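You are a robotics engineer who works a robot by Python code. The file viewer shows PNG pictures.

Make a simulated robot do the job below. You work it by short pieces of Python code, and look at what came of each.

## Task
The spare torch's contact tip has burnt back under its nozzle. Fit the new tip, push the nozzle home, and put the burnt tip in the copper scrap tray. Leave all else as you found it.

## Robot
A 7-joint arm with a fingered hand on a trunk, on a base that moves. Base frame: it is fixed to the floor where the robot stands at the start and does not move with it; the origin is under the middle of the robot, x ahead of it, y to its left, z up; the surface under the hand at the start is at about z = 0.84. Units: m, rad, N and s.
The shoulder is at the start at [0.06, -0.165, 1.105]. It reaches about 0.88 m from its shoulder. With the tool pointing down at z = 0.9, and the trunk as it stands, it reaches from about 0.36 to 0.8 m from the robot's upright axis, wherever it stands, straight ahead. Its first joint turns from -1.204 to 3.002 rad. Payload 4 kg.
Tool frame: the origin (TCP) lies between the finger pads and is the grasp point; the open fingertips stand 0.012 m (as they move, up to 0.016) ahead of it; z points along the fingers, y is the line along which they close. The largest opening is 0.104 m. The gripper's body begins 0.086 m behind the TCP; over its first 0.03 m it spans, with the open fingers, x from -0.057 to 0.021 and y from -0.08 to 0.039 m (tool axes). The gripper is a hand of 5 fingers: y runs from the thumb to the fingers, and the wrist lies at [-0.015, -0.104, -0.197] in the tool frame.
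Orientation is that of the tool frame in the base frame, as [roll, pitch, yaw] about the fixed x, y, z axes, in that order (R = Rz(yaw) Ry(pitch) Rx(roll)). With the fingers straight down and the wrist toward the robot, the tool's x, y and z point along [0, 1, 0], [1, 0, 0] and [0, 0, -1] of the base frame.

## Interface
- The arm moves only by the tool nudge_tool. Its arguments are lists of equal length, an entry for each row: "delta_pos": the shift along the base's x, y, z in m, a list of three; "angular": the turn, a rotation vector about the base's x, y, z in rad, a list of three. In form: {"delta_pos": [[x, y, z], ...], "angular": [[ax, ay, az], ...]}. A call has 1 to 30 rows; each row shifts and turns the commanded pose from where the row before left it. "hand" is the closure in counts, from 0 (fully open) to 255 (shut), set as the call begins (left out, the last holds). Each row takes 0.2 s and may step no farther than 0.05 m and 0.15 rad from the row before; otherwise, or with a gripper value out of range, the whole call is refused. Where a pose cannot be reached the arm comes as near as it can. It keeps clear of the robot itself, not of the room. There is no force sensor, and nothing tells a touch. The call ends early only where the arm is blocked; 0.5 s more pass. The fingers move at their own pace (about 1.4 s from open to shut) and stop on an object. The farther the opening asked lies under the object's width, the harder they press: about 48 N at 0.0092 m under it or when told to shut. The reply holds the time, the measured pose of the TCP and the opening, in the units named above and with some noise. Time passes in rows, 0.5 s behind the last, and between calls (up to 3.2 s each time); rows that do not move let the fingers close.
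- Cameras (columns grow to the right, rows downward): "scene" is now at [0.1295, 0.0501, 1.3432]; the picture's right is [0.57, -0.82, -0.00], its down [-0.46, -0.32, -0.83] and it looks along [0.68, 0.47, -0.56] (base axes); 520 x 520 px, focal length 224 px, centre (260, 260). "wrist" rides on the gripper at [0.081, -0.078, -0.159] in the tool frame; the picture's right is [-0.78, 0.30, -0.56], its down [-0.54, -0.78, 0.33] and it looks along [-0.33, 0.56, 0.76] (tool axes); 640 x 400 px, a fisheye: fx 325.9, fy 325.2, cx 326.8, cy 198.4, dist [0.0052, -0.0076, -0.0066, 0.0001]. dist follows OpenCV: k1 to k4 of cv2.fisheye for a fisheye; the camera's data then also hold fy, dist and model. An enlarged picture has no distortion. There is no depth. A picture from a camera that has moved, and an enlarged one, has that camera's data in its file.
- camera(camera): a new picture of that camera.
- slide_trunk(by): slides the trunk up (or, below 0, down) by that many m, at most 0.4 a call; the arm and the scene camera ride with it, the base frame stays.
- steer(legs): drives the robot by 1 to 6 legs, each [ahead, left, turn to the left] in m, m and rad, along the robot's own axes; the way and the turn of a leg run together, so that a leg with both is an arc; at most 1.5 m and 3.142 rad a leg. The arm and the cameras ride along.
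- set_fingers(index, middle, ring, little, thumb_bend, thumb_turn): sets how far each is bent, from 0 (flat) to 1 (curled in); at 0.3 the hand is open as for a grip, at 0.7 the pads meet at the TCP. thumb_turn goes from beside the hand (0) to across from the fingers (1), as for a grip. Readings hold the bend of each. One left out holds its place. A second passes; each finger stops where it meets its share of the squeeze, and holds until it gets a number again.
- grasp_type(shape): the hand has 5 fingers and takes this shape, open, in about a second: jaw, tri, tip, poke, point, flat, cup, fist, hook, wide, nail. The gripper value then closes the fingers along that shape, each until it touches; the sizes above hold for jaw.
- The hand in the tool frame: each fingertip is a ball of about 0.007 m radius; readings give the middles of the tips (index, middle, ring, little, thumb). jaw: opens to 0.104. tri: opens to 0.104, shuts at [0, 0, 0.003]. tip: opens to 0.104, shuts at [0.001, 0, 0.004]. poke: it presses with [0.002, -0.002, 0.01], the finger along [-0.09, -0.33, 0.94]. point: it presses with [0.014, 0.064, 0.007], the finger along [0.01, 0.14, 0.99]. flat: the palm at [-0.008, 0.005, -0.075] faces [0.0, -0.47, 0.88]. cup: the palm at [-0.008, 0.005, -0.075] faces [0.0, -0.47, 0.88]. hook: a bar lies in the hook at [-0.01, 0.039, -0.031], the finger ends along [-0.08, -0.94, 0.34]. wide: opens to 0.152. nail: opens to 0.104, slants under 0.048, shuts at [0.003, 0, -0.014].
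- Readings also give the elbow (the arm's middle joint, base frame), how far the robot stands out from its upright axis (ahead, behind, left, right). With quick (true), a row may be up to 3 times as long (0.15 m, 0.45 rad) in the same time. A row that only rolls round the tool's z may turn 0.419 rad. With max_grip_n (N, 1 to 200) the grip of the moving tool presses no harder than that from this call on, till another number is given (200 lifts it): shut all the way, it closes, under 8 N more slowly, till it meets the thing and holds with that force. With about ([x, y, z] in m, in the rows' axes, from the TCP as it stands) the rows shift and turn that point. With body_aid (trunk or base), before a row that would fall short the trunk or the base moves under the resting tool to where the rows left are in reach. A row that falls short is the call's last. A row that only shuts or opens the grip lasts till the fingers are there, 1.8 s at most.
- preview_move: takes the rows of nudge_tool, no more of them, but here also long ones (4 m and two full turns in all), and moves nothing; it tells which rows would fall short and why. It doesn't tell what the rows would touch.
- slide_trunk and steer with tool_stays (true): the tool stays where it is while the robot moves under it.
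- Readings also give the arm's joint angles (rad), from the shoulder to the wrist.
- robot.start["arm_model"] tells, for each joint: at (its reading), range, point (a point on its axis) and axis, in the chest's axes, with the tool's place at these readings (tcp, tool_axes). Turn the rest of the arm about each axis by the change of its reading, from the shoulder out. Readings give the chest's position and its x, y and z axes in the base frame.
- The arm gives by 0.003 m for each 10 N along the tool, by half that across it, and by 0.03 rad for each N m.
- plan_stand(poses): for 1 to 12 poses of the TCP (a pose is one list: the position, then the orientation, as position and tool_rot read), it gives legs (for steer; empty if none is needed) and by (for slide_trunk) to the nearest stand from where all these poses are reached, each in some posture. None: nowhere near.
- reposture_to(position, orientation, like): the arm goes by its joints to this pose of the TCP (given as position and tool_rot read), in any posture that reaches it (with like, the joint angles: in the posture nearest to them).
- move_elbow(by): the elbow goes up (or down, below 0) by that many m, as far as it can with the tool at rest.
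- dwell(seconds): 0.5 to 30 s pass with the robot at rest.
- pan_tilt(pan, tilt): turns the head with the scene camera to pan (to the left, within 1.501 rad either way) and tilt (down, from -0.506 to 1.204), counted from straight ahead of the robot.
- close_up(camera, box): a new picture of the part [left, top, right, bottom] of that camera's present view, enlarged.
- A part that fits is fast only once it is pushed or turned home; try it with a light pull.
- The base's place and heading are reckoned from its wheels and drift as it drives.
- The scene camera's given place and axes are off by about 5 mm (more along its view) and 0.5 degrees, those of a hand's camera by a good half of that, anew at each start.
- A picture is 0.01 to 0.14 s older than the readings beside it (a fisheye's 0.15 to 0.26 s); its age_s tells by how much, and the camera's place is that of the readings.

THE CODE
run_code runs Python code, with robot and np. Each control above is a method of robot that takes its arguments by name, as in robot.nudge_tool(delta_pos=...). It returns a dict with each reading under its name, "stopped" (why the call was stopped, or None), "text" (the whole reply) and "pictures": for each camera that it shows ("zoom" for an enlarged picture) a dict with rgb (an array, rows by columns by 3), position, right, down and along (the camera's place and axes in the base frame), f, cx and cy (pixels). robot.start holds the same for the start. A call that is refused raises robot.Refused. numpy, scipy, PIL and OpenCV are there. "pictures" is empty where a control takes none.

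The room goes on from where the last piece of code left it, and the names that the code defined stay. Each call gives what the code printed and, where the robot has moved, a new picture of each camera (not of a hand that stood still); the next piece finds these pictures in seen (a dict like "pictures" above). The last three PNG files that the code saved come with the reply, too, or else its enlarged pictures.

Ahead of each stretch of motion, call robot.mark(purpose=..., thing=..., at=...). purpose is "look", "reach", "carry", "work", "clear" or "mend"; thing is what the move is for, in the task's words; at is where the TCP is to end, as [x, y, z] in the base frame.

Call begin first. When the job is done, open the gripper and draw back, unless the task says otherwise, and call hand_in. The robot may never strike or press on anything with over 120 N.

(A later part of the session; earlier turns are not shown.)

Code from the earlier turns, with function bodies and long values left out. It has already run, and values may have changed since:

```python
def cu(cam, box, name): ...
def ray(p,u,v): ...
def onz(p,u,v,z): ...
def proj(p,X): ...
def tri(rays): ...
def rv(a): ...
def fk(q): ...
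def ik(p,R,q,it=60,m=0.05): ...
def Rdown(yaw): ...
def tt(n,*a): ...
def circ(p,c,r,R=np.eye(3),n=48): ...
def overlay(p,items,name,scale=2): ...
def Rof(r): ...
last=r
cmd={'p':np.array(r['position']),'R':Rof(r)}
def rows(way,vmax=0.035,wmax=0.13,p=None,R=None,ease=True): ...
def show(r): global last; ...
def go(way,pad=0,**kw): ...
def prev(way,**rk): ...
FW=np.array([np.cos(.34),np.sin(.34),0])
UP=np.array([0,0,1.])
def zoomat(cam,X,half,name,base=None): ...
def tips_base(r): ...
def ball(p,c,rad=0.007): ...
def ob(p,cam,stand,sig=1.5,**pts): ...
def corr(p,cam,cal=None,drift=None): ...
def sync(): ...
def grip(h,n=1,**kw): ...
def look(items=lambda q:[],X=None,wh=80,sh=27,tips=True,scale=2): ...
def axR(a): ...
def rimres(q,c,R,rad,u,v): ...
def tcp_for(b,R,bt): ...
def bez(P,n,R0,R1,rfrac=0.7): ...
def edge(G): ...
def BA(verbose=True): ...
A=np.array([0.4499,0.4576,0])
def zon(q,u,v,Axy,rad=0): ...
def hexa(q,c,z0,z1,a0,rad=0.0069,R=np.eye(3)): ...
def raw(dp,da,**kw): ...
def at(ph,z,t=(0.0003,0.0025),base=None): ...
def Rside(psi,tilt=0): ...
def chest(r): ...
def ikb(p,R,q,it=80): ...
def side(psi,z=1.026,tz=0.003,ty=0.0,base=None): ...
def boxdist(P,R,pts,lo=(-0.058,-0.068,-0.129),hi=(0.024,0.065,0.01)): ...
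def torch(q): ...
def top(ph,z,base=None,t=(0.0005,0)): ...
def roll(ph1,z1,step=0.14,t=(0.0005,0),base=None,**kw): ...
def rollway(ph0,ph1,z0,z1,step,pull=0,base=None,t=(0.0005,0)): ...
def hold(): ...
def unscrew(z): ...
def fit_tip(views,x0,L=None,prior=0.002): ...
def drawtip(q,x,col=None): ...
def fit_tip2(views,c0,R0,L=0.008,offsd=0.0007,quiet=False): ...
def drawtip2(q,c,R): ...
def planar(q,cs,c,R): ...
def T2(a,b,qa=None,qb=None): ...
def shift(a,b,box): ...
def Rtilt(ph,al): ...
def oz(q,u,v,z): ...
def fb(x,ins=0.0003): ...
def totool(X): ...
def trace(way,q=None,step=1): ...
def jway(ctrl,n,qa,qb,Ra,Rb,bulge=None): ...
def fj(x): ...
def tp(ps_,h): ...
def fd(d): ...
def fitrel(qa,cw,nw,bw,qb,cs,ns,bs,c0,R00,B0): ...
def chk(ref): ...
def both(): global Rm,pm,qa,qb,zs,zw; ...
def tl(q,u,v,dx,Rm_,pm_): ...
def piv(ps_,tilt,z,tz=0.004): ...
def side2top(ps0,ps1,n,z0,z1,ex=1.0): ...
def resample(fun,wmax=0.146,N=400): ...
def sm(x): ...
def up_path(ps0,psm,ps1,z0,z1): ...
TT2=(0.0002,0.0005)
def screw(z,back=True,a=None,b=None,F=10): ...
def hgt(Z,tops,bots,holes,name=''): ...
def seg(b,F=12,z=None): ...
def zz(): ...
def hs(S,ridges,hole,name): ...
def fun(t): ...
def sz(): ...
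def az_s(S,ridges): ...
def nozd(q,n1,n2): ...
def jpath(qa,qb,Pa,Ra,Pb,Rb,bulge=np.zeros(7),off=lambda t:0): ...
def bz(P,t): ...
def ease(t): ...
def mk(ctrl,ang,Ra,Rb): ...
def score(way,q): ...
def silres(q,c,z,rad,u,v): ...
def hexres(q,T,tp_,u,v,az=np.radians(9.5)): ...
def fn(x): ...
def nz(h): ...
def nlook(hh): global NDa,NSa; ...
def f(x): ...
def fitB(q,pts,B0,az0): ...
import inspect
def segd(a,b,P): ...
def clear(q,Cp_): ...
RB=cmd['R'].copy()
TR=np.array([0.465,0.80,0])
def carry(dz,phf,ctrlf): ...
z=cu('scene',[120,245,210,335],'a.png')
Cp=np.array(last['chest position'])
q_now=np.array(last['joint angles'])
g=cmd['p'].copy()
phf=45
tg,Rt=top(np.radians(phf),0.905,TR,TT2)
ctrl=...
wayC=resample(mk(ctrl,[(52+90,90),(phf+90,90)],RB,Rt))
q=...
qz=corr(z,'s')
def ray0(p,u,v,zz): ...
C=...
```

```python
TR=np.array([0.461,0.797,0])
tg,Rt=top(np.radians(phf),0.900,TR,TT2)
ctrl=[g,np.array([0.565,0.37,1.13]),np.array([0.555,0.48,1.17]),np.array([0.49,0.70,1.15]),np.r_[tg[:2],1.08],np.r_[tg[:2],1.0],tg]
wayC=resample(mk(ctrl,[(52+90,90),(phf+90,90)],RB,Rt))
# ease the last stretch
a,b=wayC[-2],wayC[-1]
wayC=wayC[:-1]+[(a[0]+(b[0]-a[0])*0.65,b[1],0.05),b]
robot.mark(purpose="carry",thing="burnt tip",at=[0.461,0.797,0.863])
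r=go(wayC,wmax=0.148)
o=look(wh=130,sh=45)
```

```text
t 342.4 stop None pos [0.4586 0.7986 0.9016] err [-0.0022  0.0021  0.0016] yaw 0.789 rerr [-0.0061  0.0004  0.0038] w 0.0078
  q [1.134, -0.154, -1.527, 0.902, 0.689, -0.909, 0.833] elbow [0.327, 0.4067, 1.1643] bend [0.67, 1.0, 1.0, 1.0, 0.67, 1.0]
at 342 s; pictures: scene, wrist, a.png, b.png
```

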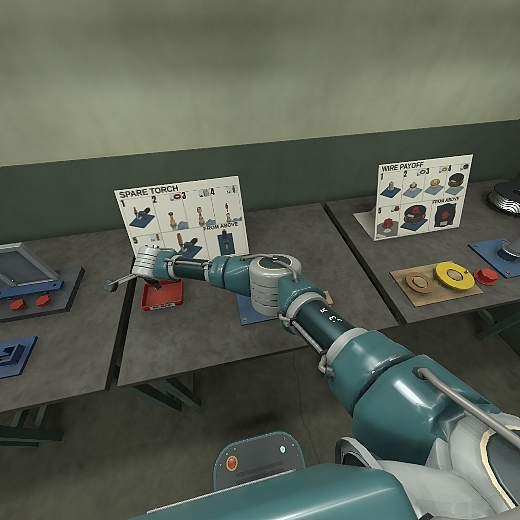

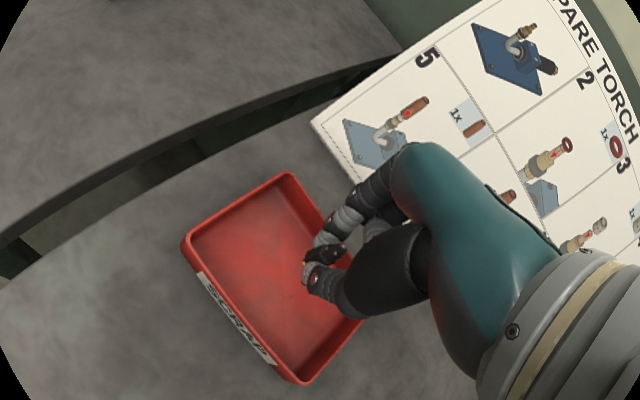

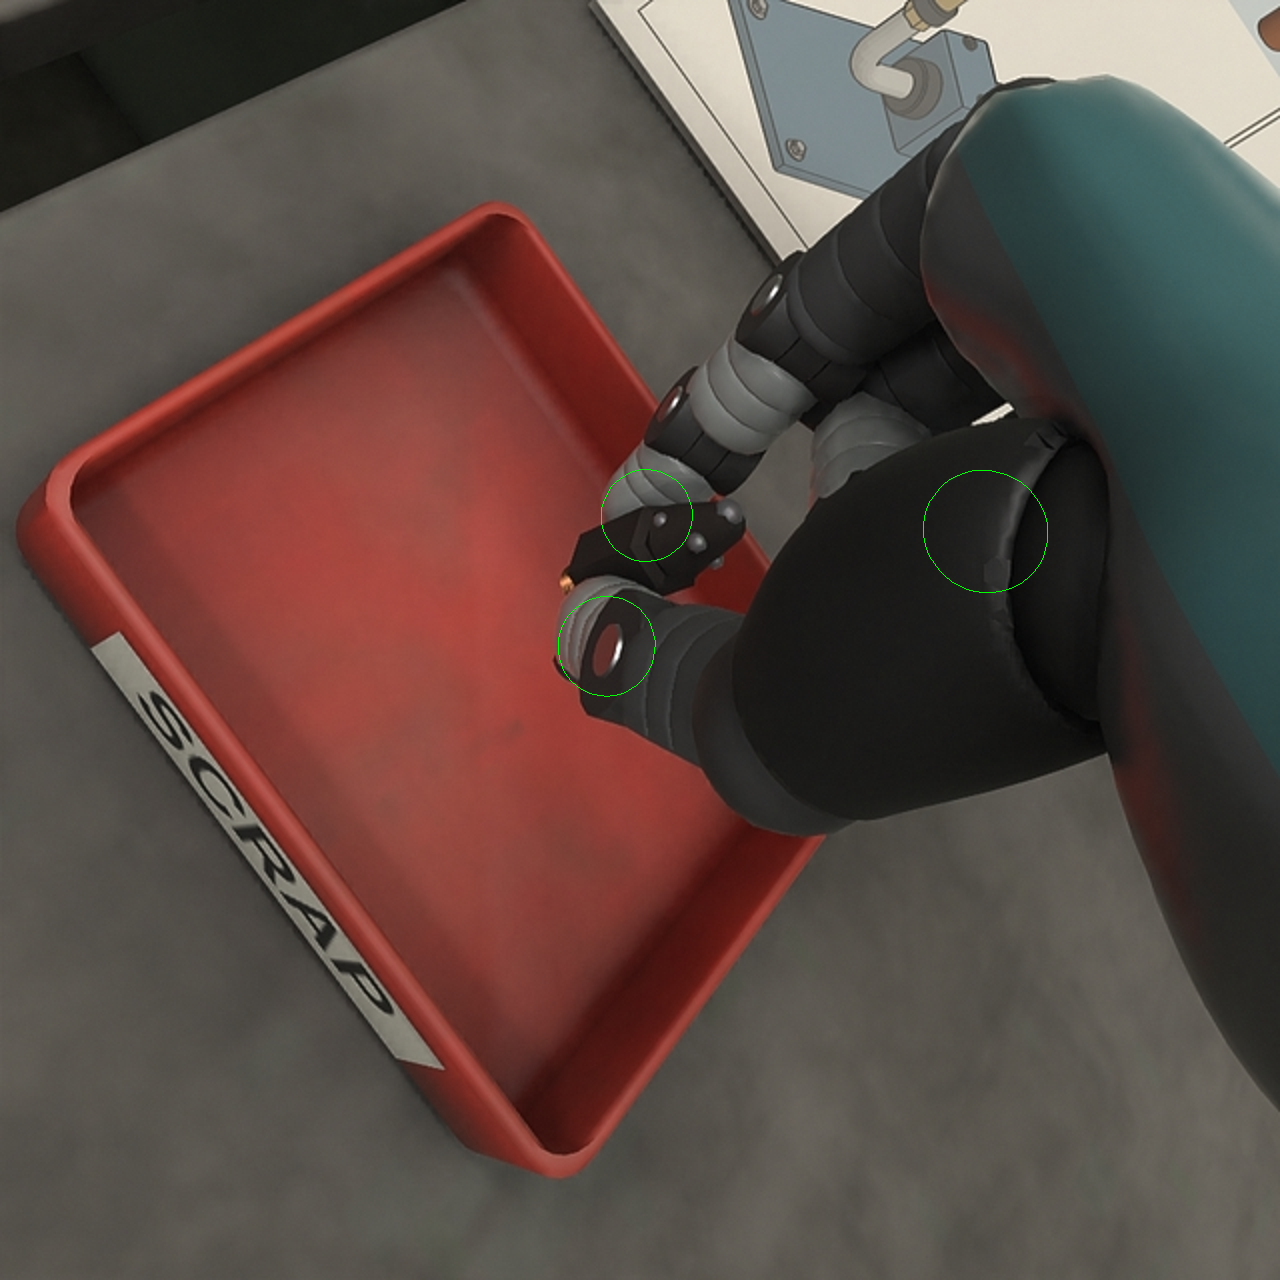

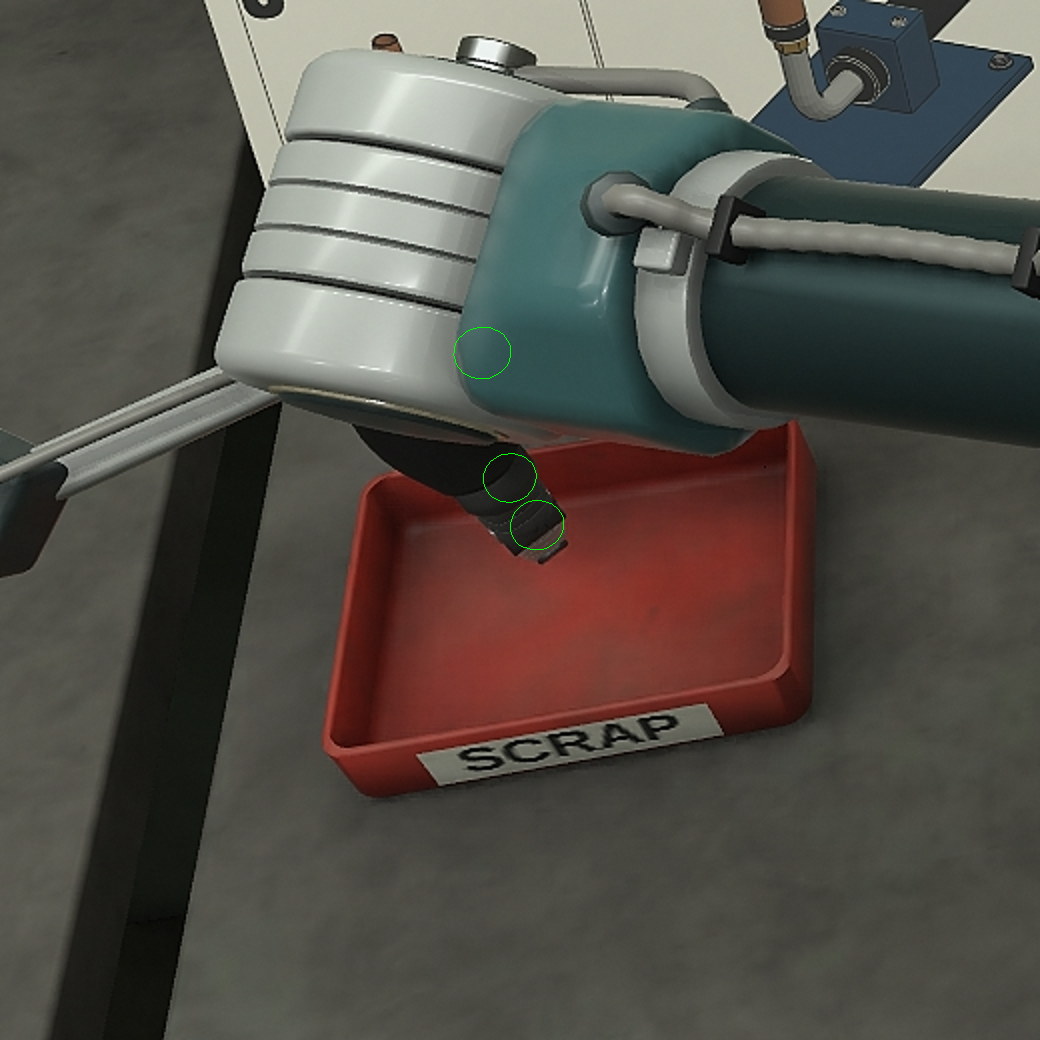

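```python
qw=corr(o[0],'w');qs=corr(o[1],'s')
def tri2(a,b):
    o1,d1=ray(qw,a[0]/2,a[1]/2);o2,d2=ray(qs,b[0]/2,b[1]/2)
    s=np.linalg.lstsq(np.c_[d1,-d2],o2-o1,rcond=None)[0];P1=o1+s[0]*d1;P2=o2+s[1]*d2
    return ((P1+P2)/2).round(4),round(np.linalg.norm(P1-P2),4)
print('rim FL',tri2((58,478),(333,747)));print('rim BL',tri2((497,208),(372,486)));print('rim FR',tri2((570,1165),(783,672)))
print('label',tri2((120,632),(416,754)),tri2((93,650),(438,785)),tri2((443,1069),(715,704)),tri2((398,1056),(723,736)))
print('floor BL',tri2((452,262),(408,523)))
for zz in (0.865,0.87): print([oz(qw,u,v,zz).round(3) for u,v in ((58,478),(497,208),(570,1165))],((oz(qw,497,208,zz)+oz(qw,570,1165,zz))/2).round(3))
CR=np.array(last['chest axes']).T;Cp=np.array(last['chest position']);q=np.array(last['joint angles'])
print(clear(q,Cp)[0]);q2,ok=ikb(cmd['p']-UP*0.038,cmd['R'],q);print(ok,clear(q2,Cp)[0])
```

```text
rim FL (array([0.3934, 0.8401, 0.859 ]), np.float64(0.0011))
rim BL (array([0.4787, 0.8699, 0.8626]), np.float64(0.0026))
rim FR (array([0.4336, 0.7199, 0.8641]), np.float64(0.004))
label (array([0.3956, 0.8161, 0.8582]), np.float64(0.0022)) (array([0.3952, 0.8159, 0.841 ]), np.float64(0.0027)) (array([0.4233, 0.7389, 0.8568]), np.float64(0.0018)) (array([0.4218, 0.7399, 0.8421]), np.float64(0.0033))
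floor BL (array([0.4799, 0.8678, 0.8401]), np.float64(0.0015))
[array([0.392, 0.839, 0.865]), array([0.479, 0.87 , 0.865]), array([0.435, 0.72 , 0.865])] [0.457 0.795 0.865]
[array([0.391, 0.838, 0.87 ]), array([0.475, 0.868, 0.87 ]), array([0.433, 0.722, 0.87 ])] [0.454 0.795 0.87 ]
{'up': np.float64(0.17332708445476439), 'fore': np.float64(0.14439040719853205), 'wr': np.float64(0.2670950986658524), 'hand': np.float64(0.28177680833432184), 'cam': np.float64(0.35917297993480324)}
True {'up': np.float64(0.17306231710548253), 'fore': np.float64(0.1399658898356077), 'wr': np.float64(0.25973864077109027), 'hand': np.float64(0.27922168586100615), 'cam': np.float64(0.35576006568166213)}
at 342 s; pictures: none, as the robot has not moved
```

```python
p0=cmd['p'].copy();R0=cmd['R'].copy()
d=np.array([-0.001,-0.002,-0.0385])
r=go([(p0+d*s,R0) for s in (0.35,0.68,0.88,0.97,1.0)])
o=look(wh=90,sh=45)
```

```text
t 343.7 stop None pos [0.4574 0.7967 0.8657] err [-0.0024  0.0022  0.0042] yaw 0.788 rerr [-0.0082  0.0025  0.0028] w 0.0078
  q [1.077, -0.183, -1.538, 0.805, 0.66, -0.831, 0.813] elbow [0.314, 0.4144, 1.1518] bend [0.67, 1.0, 1.0, 1.0, 0.67, 1.0]
at 344 s; pictures: scene, wrist, a.png, b.png
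```

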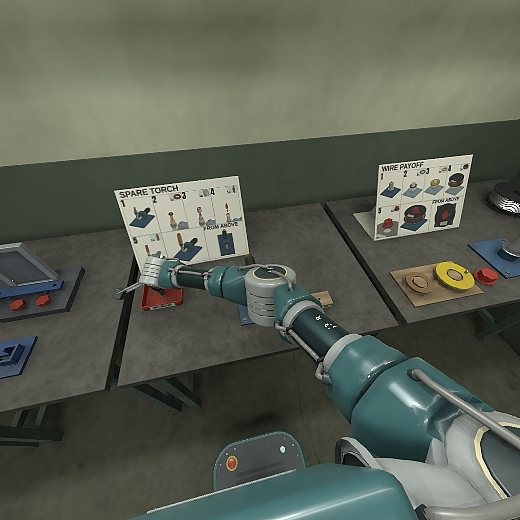

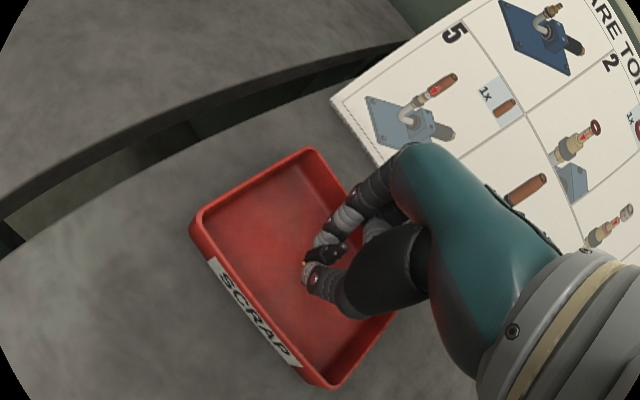

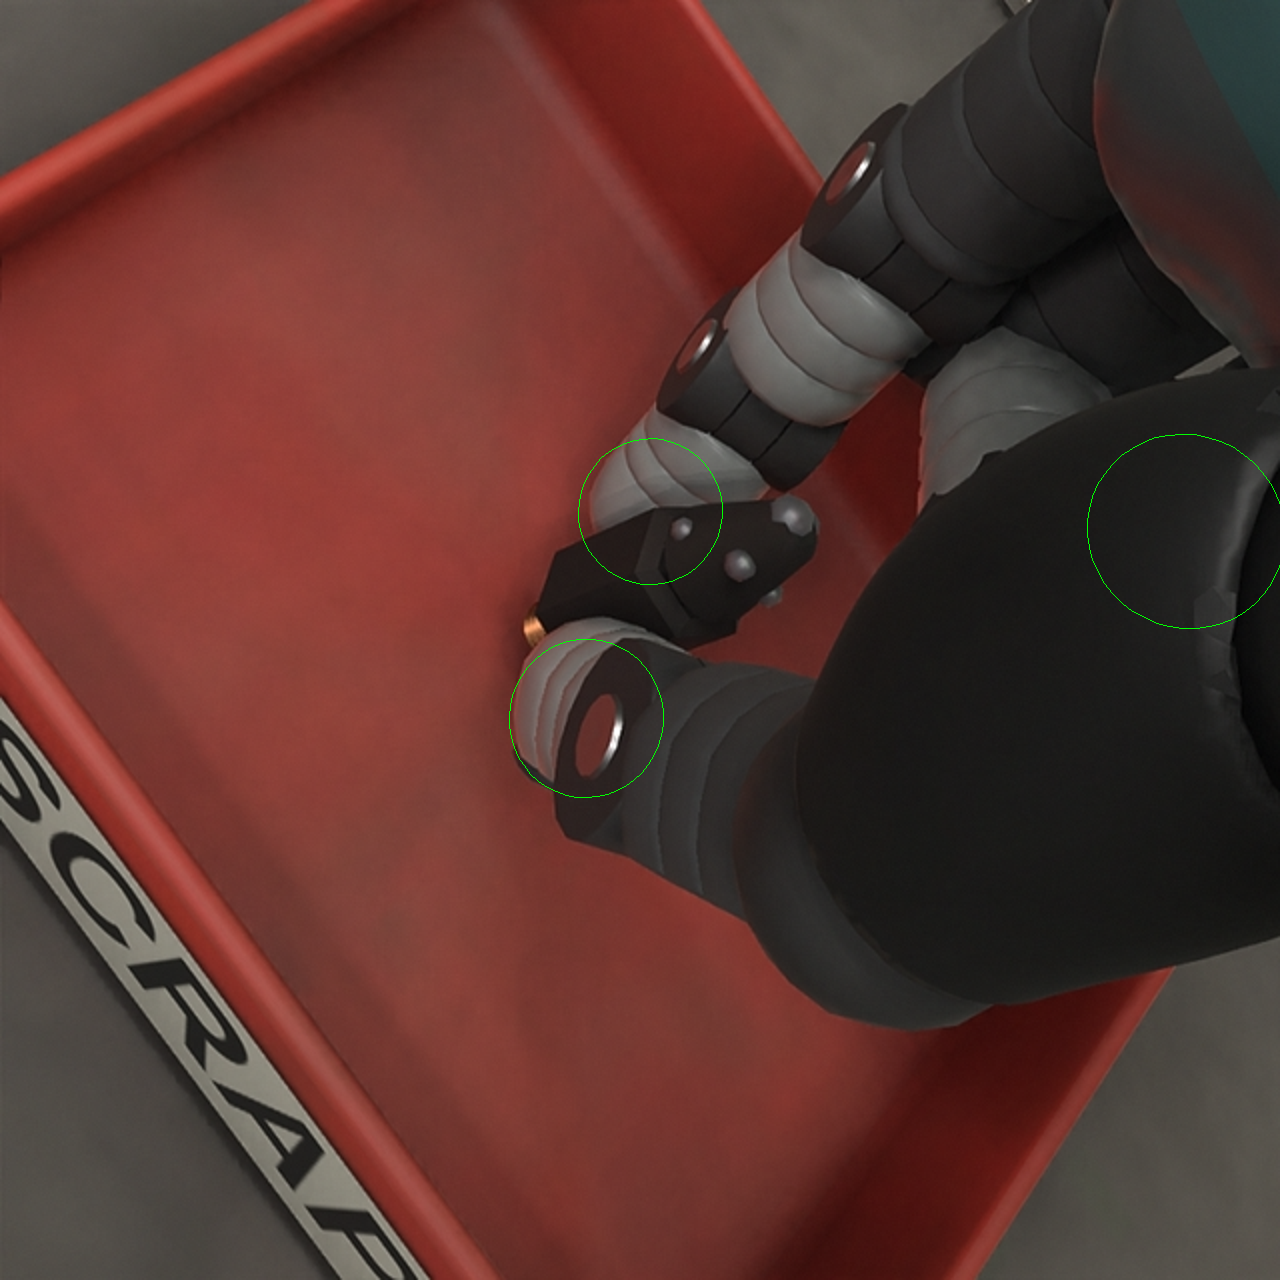

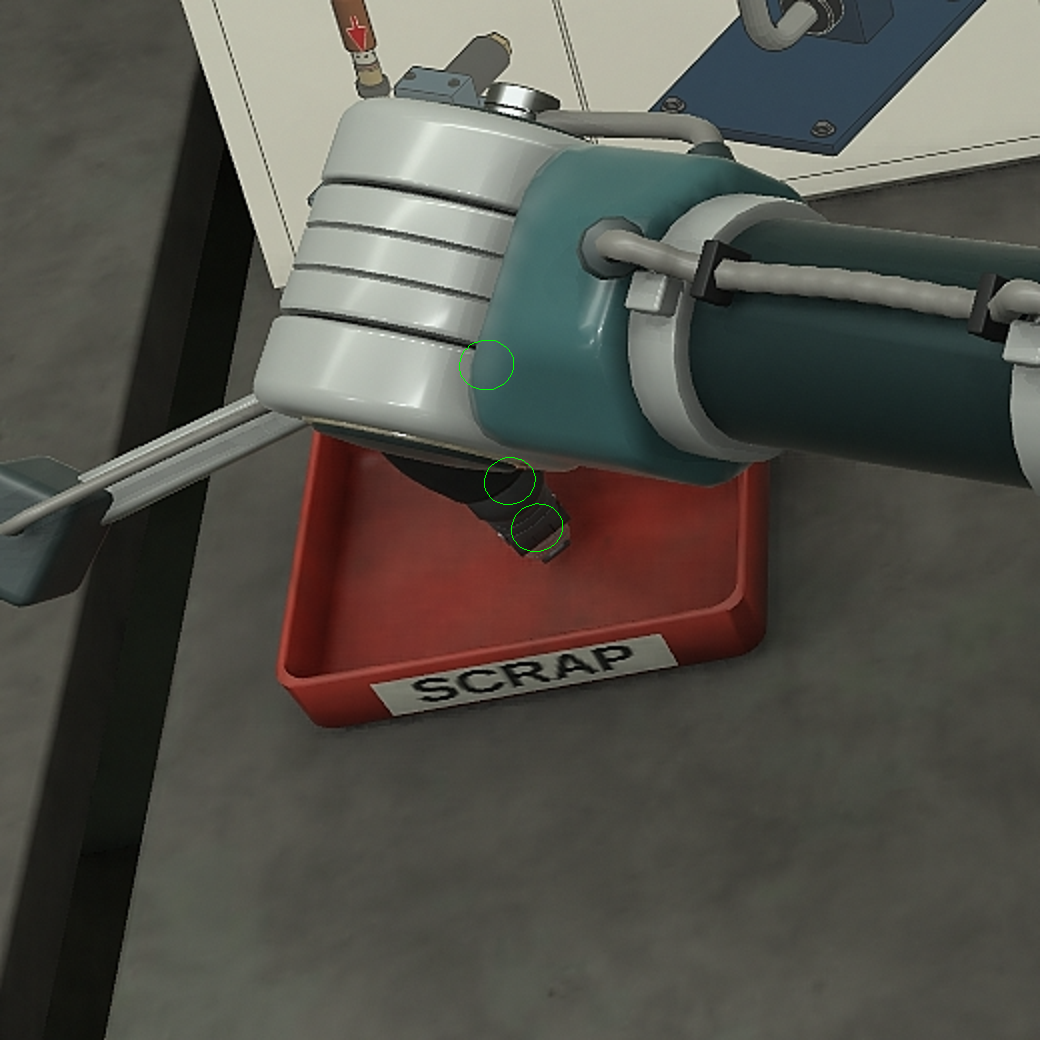

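```python
robot.mark(purpose="clear",thing="burnt tip",at=[0.457,0.797,0.865])
r=go([(cmd['p']-UP*0.001,cmd['R'])],pad=4,hand=170)
print(r['fingertips'])
o=look(wh=90,sh=45,tips=False)
```

```text
t 345.2 stop None pos [0.4593 0.7965 0.8649] err [-0.0005  0.002   0.0044] yaw 0.789 rerr [-0.0047  0.0032  0.0038] w 0.0322
  q [1.077, -0.187, -1.538, 0.799, 0.66, -0.827, 0.813] elbow [0.3118, 0.4148, 1.1477] bend [0.56, 0.95, 0.97, 0.98, 0.57, 1.0]
[[-0.0001, 0.0246, 0.0043], [-0.0093, -0.004, -0.0514], [-0.0248, -0.0056, -0.059], [-0.0368, -0.0074, -0.0637], [0.0004, -0.0251, 0.0026]]
at 345 s; pictures: scene, wrist, a.png, b.png
```

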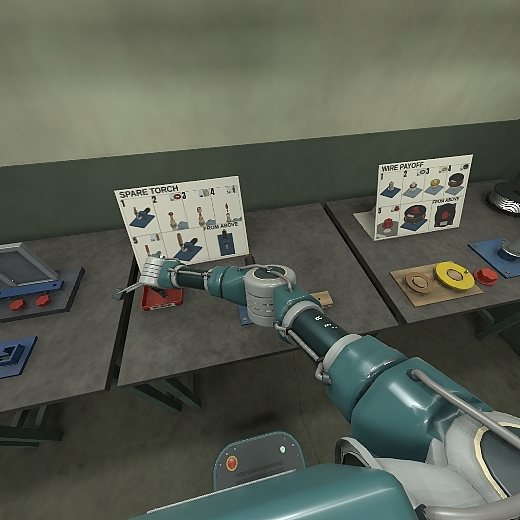

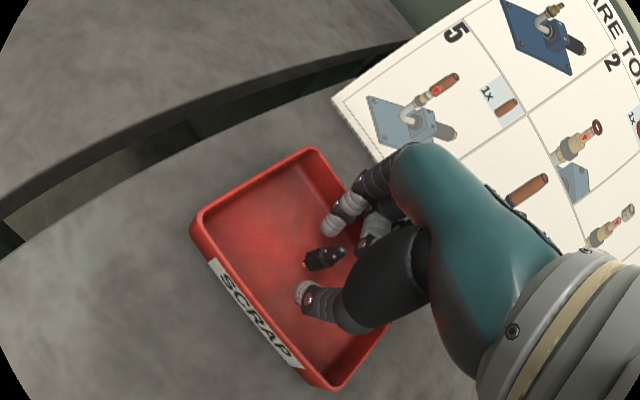

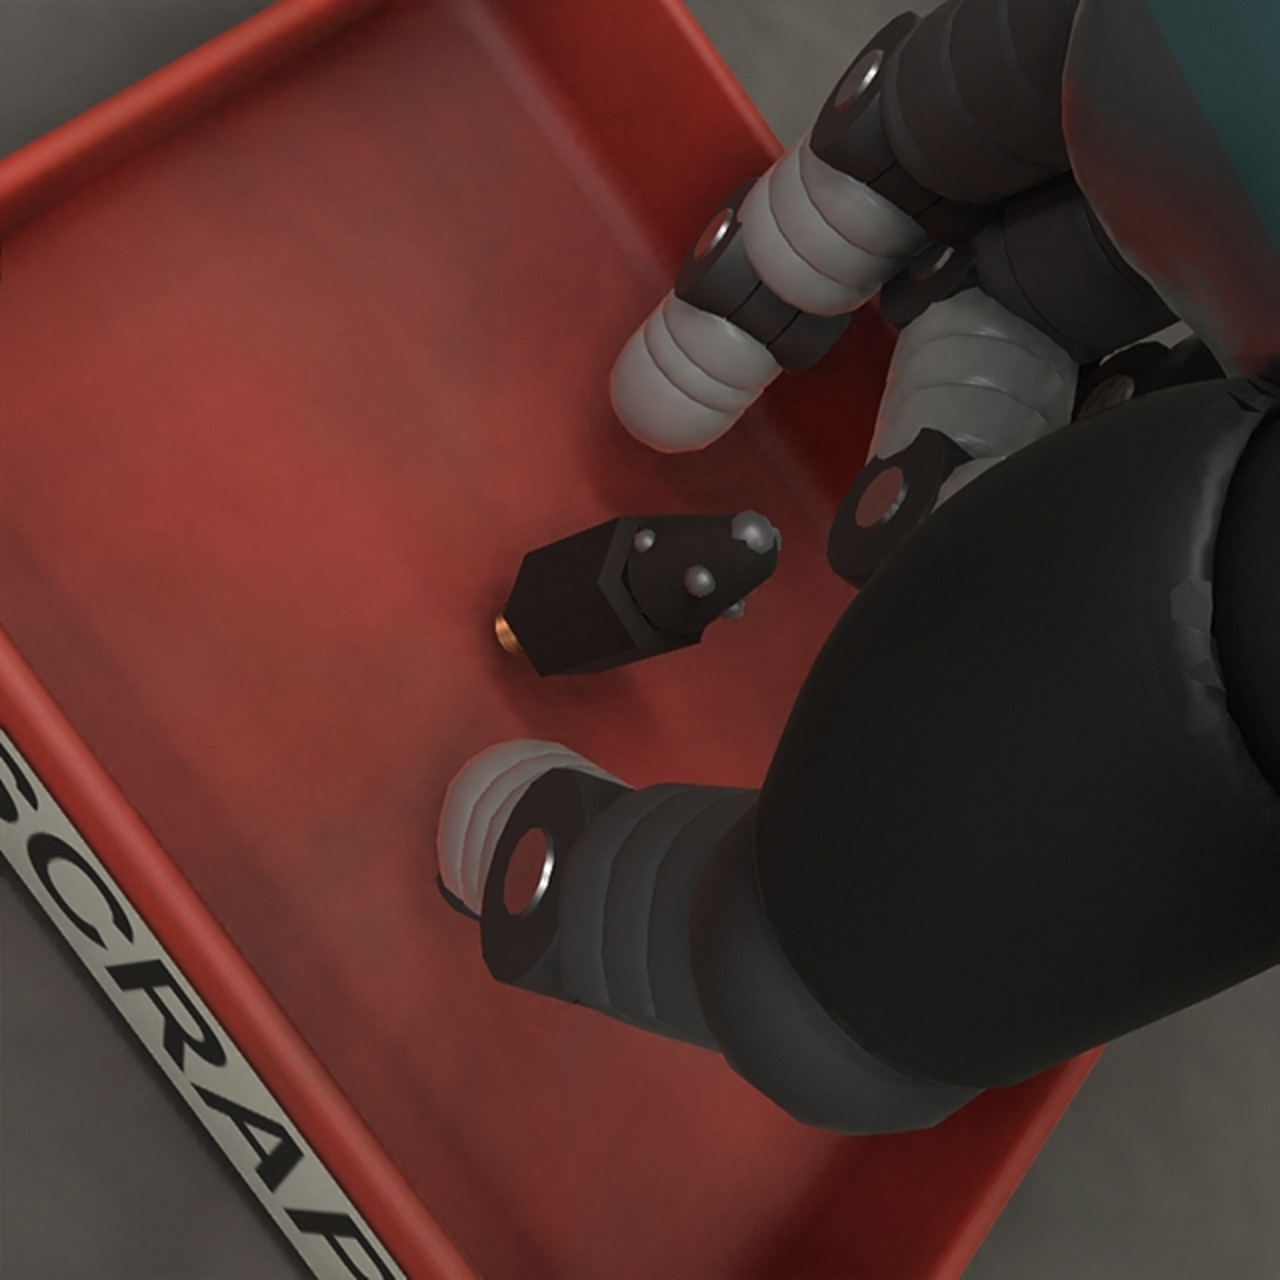

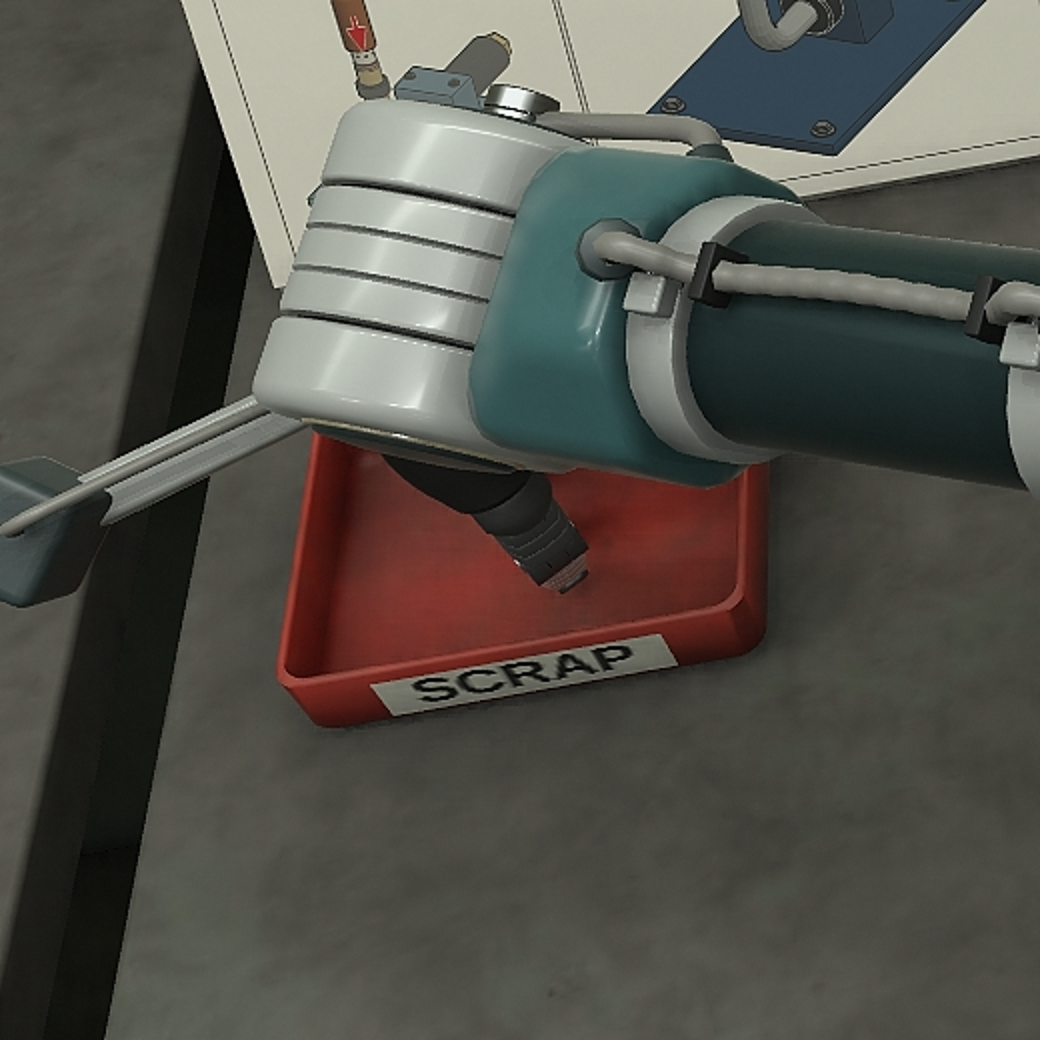

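```python
CR=np.array(last['chest axes']).T;Cp=np.array(last['chest position']);q=np.array(last['joint angles'])
p0=cmd['p'].copy();R0=cmd['R'].copy()
w1=[(p0+UP*s,R0,0.05) for s in (0.015,0.045,0.08)]
p1=w1[-1][0]
pe=np.array([0.45,0.27,1.16]);Re=Rdown(np.radians(35))
ctrl=[p1,p1+UP*0.10,np.array([0.44,0.72,1.20]),np.array([0.45,0.48,1.24]),np.array([0.45,0.33,1.18]),pe]
w2=resample(mk(ctrl,[(45+90,90),(35+90,90)],R0,Re))
for w in w1+w2:
    q,ok=ikb(w[0],w[1],q);c,P=clear(q,Cp)
    print(w[0].round(3),ok,{k:round(float(v),3) for k,v in c.items()},P[3].round(2))
prev(w1+w2,wmax=0.148)
```

```text
[0.46  0.795 0.876] True {'up': 0.171, 'fore': 0.138, 'wr': 0.259, 'hand': 0.277, 'cam': 0.354} [0.32 0.41 1.15]
[0.46  0.795 0.906] True {'up': 0.172, 'fore': 0.141, 'wr': 0.263, 'hand': 0.277, 'cam': 0.354} [0.33 0.4  1.16]
[0.46  0.795 0.94 ] True {'up': 0.177, 'fore': 0.15, 'wr': 0.272, 'hand': 0.28, 'cam': 0.357} [0.34 0.4  1.18]
[0.459 0.79  0.979] True {'up': 0.185, 'fore': 0.163, 'wr': 0.283, 'hand': 0.285, 'cam': 0.363} [0.35 0.39 1.19]
[0.457 0.779 1.016] True {'up': 0.197, 'fore': 0.177, 'wr': 0.288, 'hand': 0.288, 'cam': 0.364} [0.36 0.38 1.21]
[0.455 0.761 1.05 ] True {'up': 0.211, 'fore': 0.192, 'wr': 0.289, 'hand': 0.289, 'cam': 0.363} [0.37 0.36 1.22]
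[0.453 0.738 1.081] True {'up': 0.229, 'fore': 0.208, 'wr': 0.289, 'hand': 0.279, 'cam': 0.36} [0.38 0.34 1.24]
[0.452 0.71  1.108] True {'up': 0.249, 'fore': 0.226, 'wr': 0.288, 'hand': 0.259, 'cam': 0.356} [0.39 0.31 1.25]
[0.451 0.68  1.131] True {'up': 0.273, 'fore': 0.245, 'wr': 0.287, 'hand': 0.235, 'cam': 0.35} [0.4  0.29 1.26]
[0.45  0.646 1.151] True {'up': 0.299, 'fore': 0.265, 'wr': 0.286, 'hand': 0.212, 'cam': 0.344} [0.4  0.26 1.27]
[0.449 0.611 1.166] True {'up': 0.327, 'fore': 0.285, 'wr': 0.287, 'hand': 0.19, 'cam': 0.337} [0.41 0.22 1.28]
[0.449 0.574 1.178] True {'up': 0.357, 'fore': 0.304, 'wr': 0.288, 'hand': 0.171, 'cam': 0.332} [0.4  0.19 1.28]
[0.449 0.536 1.186] True {'up': 0.388, 'fore': 0.322, 'wr': 0.291, 'hand': 0.155, 'cam': 0.327} [0.39 0.15 1.29]
[0.449 0.498 1.192] True {'up': 0.418, 'fore': 0.339, 'wr': 0.296, 'hand': 0.144, 'cam': 0.323} [0.38 0.12 1.29]
[0.449 0.459 1.194] True {'up': 0.446, 'fore': 0.352, 'wr': 0.303, 'hand': 0.141, 'cam': 0.321} [0.37 0.08 1.29]
[0.449 0.421 1.193] True {'up': 0.469, 'fore': 0.363, 'wr': 0.311, 'hand': 0.144, 'cam': 0.32} [0.34 0.04 1.29]
[0.449 0.382 1.189] True {'up': 0.489, 'fore': 0.373, 'wr': 0.321, 'hand': 0.155, 'cam': 0.321} [0.31 0.01 1.29]
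[0.45  0.344 1.182] True {'up': 0.502, 'fore': 0.384, 'wr': 0.332, 'hand': 0.172, 'cam': 0.323} [ 0.28 -0.02  1.29]
[0.45  0.307 1.172] True {'up': 0.508, 'fore': 0.395, 'wr': 0.345, 'hand': 0.192, 'cam': 0.327} [ 0.24 -0.05  1.3 ]
[0.45 0.27 1.16] True {'up': 0.508, 'fore': 0.407, 'wr': 0.358, 'hand': 0.216, 'cam': 0.332} [ 0.21 -0.07  1.31]
20 every row is in reach
fingertips at the last pose, as now bent (base frame): [[0.468, 0.285, 1.159], [0.451, 0.262, 1.214], [0.458, 0.248, 1.222], [0.464, 0.237, 1.227], [0.428, 0.257, 1.16]]
at 345 s; pictures: scene, wrist
```

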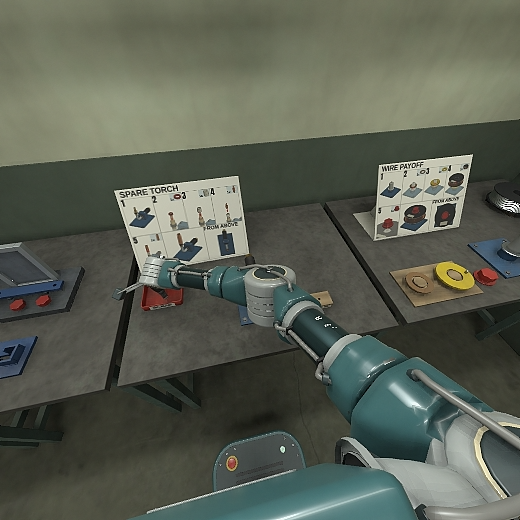

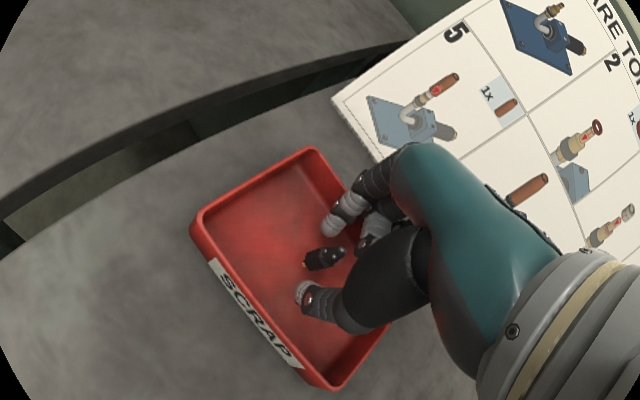

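```python
robot.mark(purpose="clear",thing="burnt tip",at=[0.45,0.27,1.16])
r=go(w1)
if r['stopped'] is None:
    r=go(w2,wmax=0.148,hand=0)
zt=cu('scene',[130,262,195,327],'a.png')
zn=zoomat('scene',A+UP*0.99,28,'b.png')
zw=zoomat('wrist',A+UP*1.0,60,'c.png')
FINAL=(zt,zn,zw)
```

```text
t 346.4 stop None pos [0.4594 0.7975 0.9444] err [-0.0004  0.003   0.0039] yaw 0.789 rerr [-0.0061  0.0018  0.0038] w 0.0326
  q [1.197, -0.113, -1.496, 1.018, 0.724, -1.004, 0.841] elbow [0.3439, 0.3987, 1.1799] bend [0.56, 0.93, 0.95, 0.96, 0.57, 1.0]
t 350.2 stop None pos [0.4475 0.2699 1.1636] err [-0.0025 -0.0001  0.0036] yaw 0.615 rerr [0.003  0.0026 0.0043] w 0.0964
  q [1.257, 1.536, -1.047, 2.29, 1.393, -1.166, 0.522] elbow [0.2085, -0.0678, 1.3073] bend [0.31, 0.93, 0.95, 0.96, 0.34, 0.97]
at 351 s; pictures: scene, wrist, a.png, b.png, c.png
```

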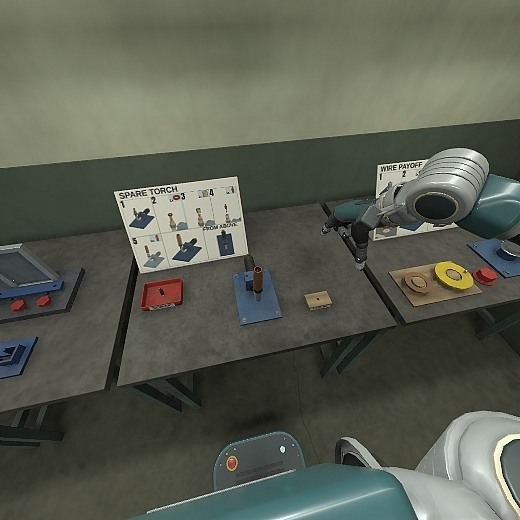

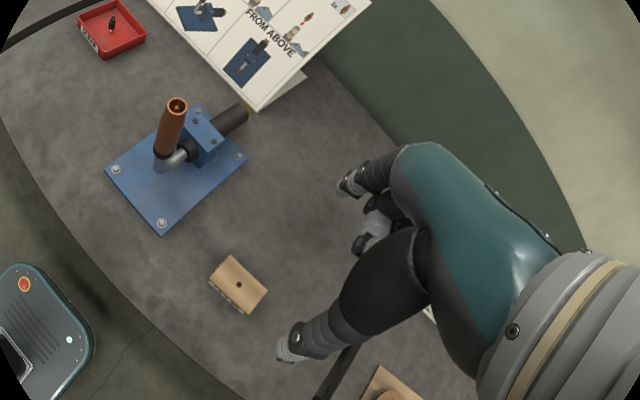

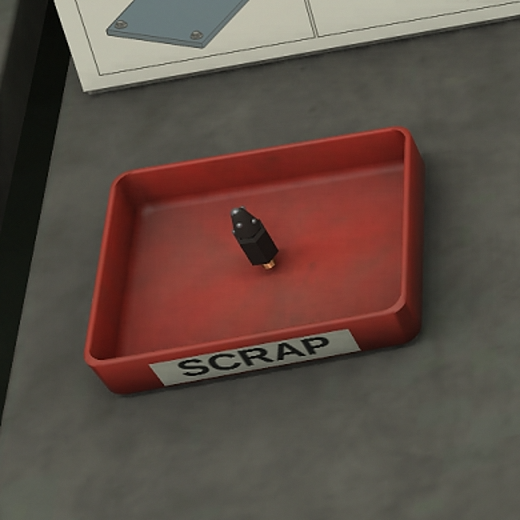

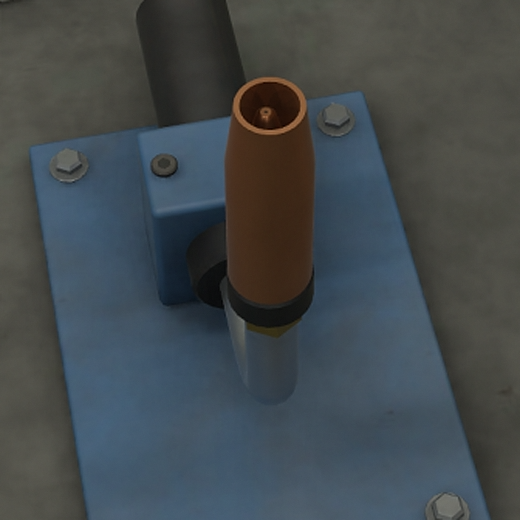

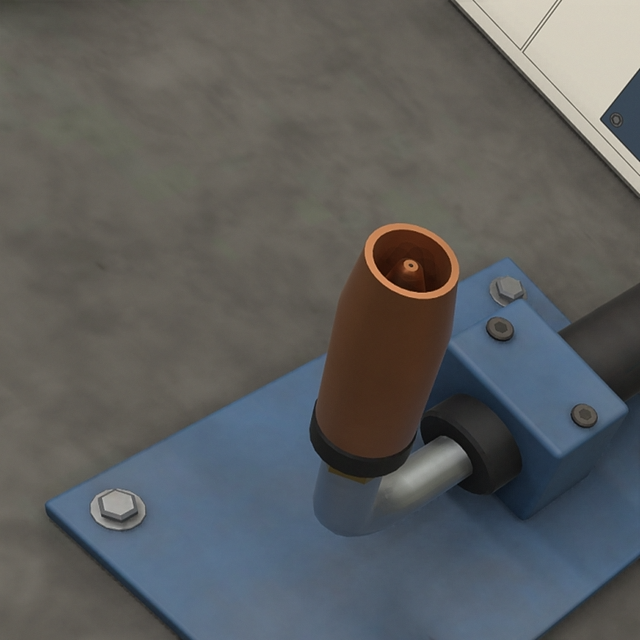

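```python
from PIL import Image
s0=robot.start['pictures']['scene']
Image.fromarray(s0['rgb']).resize((1040,1040),Image.LANCZOS).save('a.png')
zb=cu('scene',[108,150,258,300],'b.png')
zc=cu('scene',[222,235,342,355],'c.png')
Image.fromarray(zb['rgb']).resize((1040,1040),Image.LANCZOS).save('b.png')
Image.fromarray(zc['rgb']).resize((1040,1040),Image.LANCZOS).save('c.png')
```

```text
at 353 s; pictures: a.png, b.png, c.png
```

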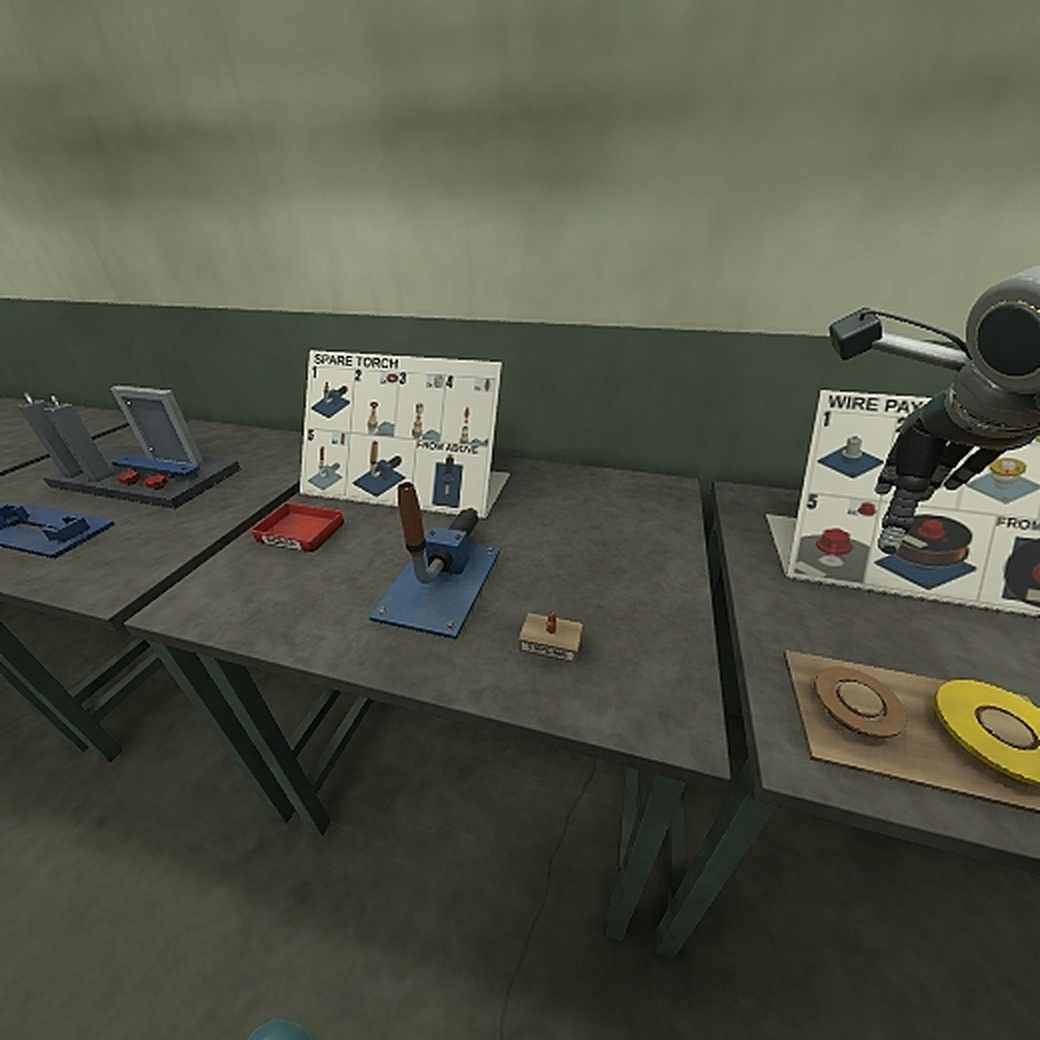

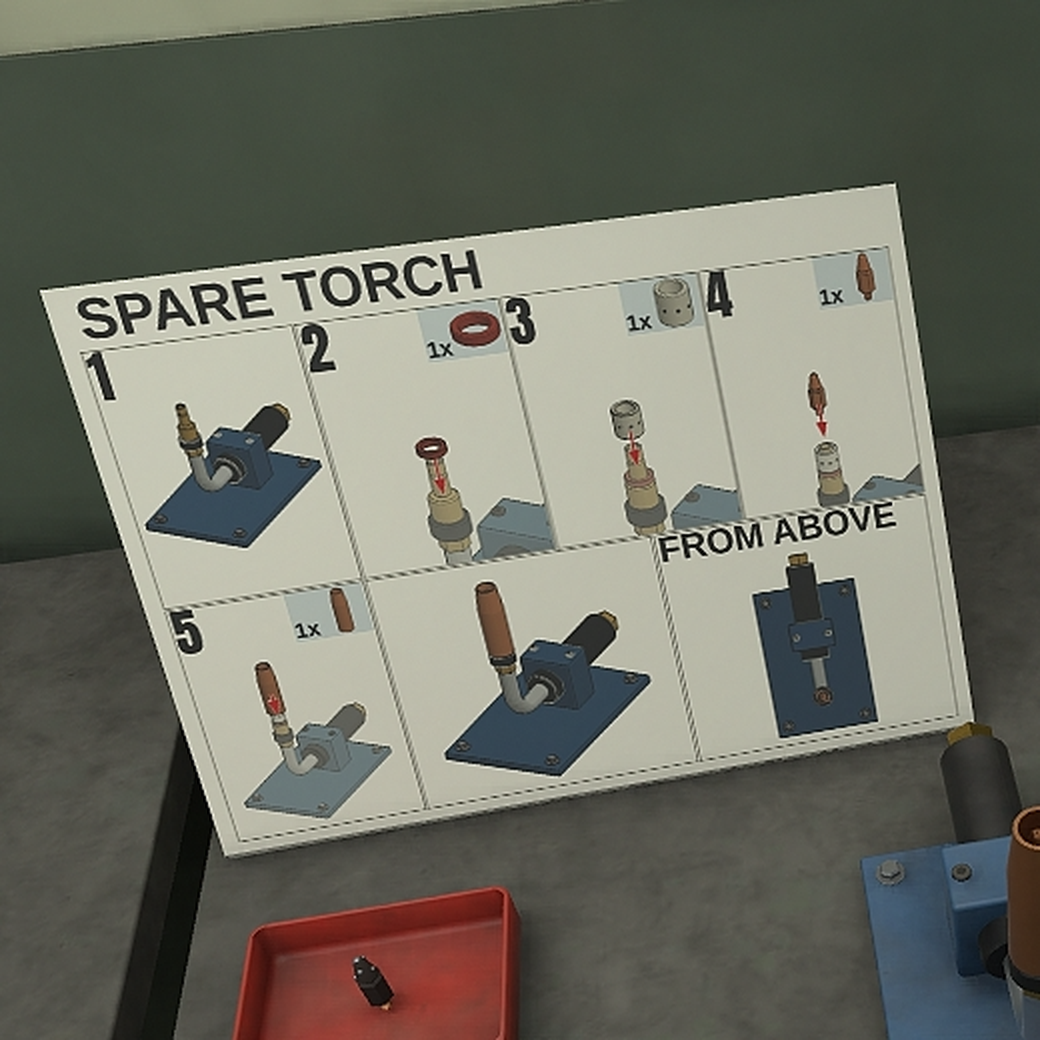

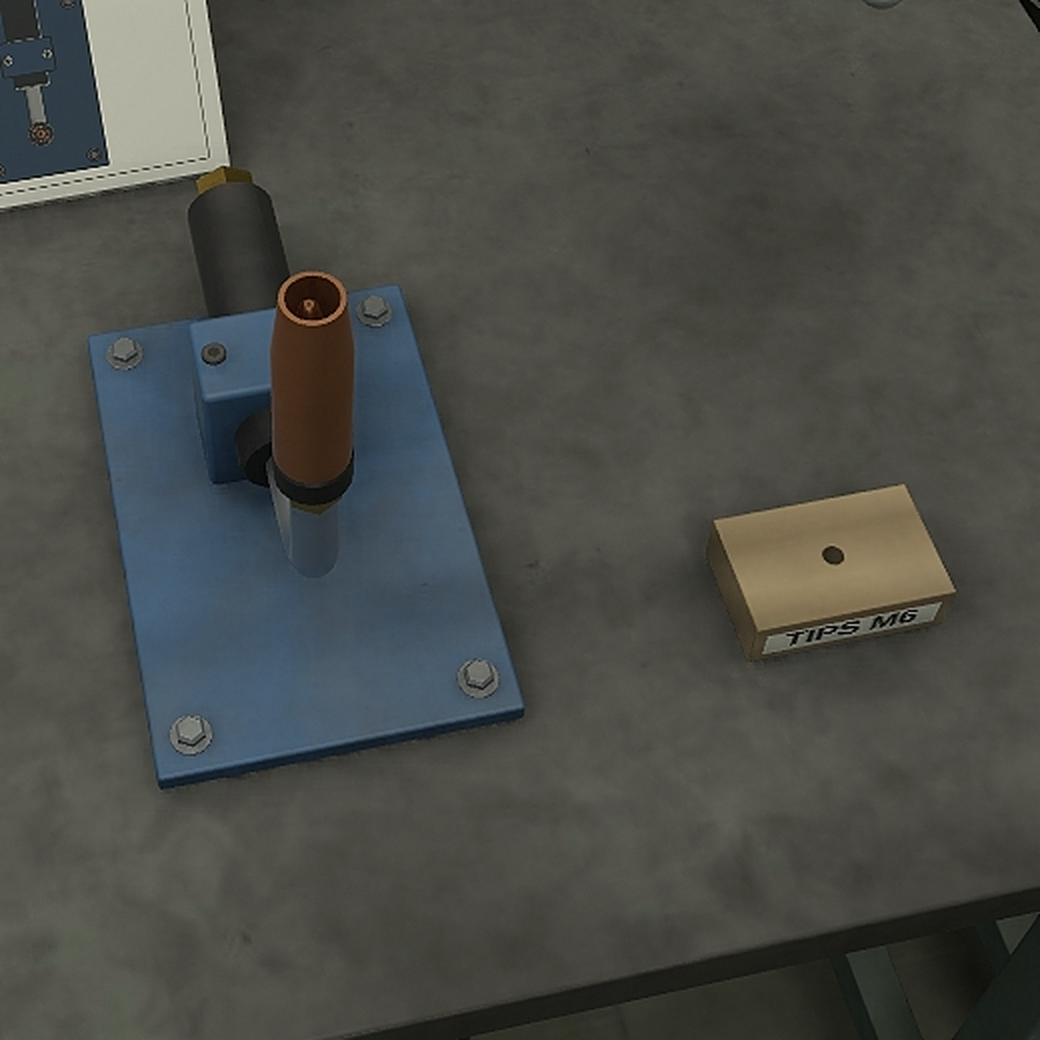

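Request:
hand_in()

```text
Handed in.
```

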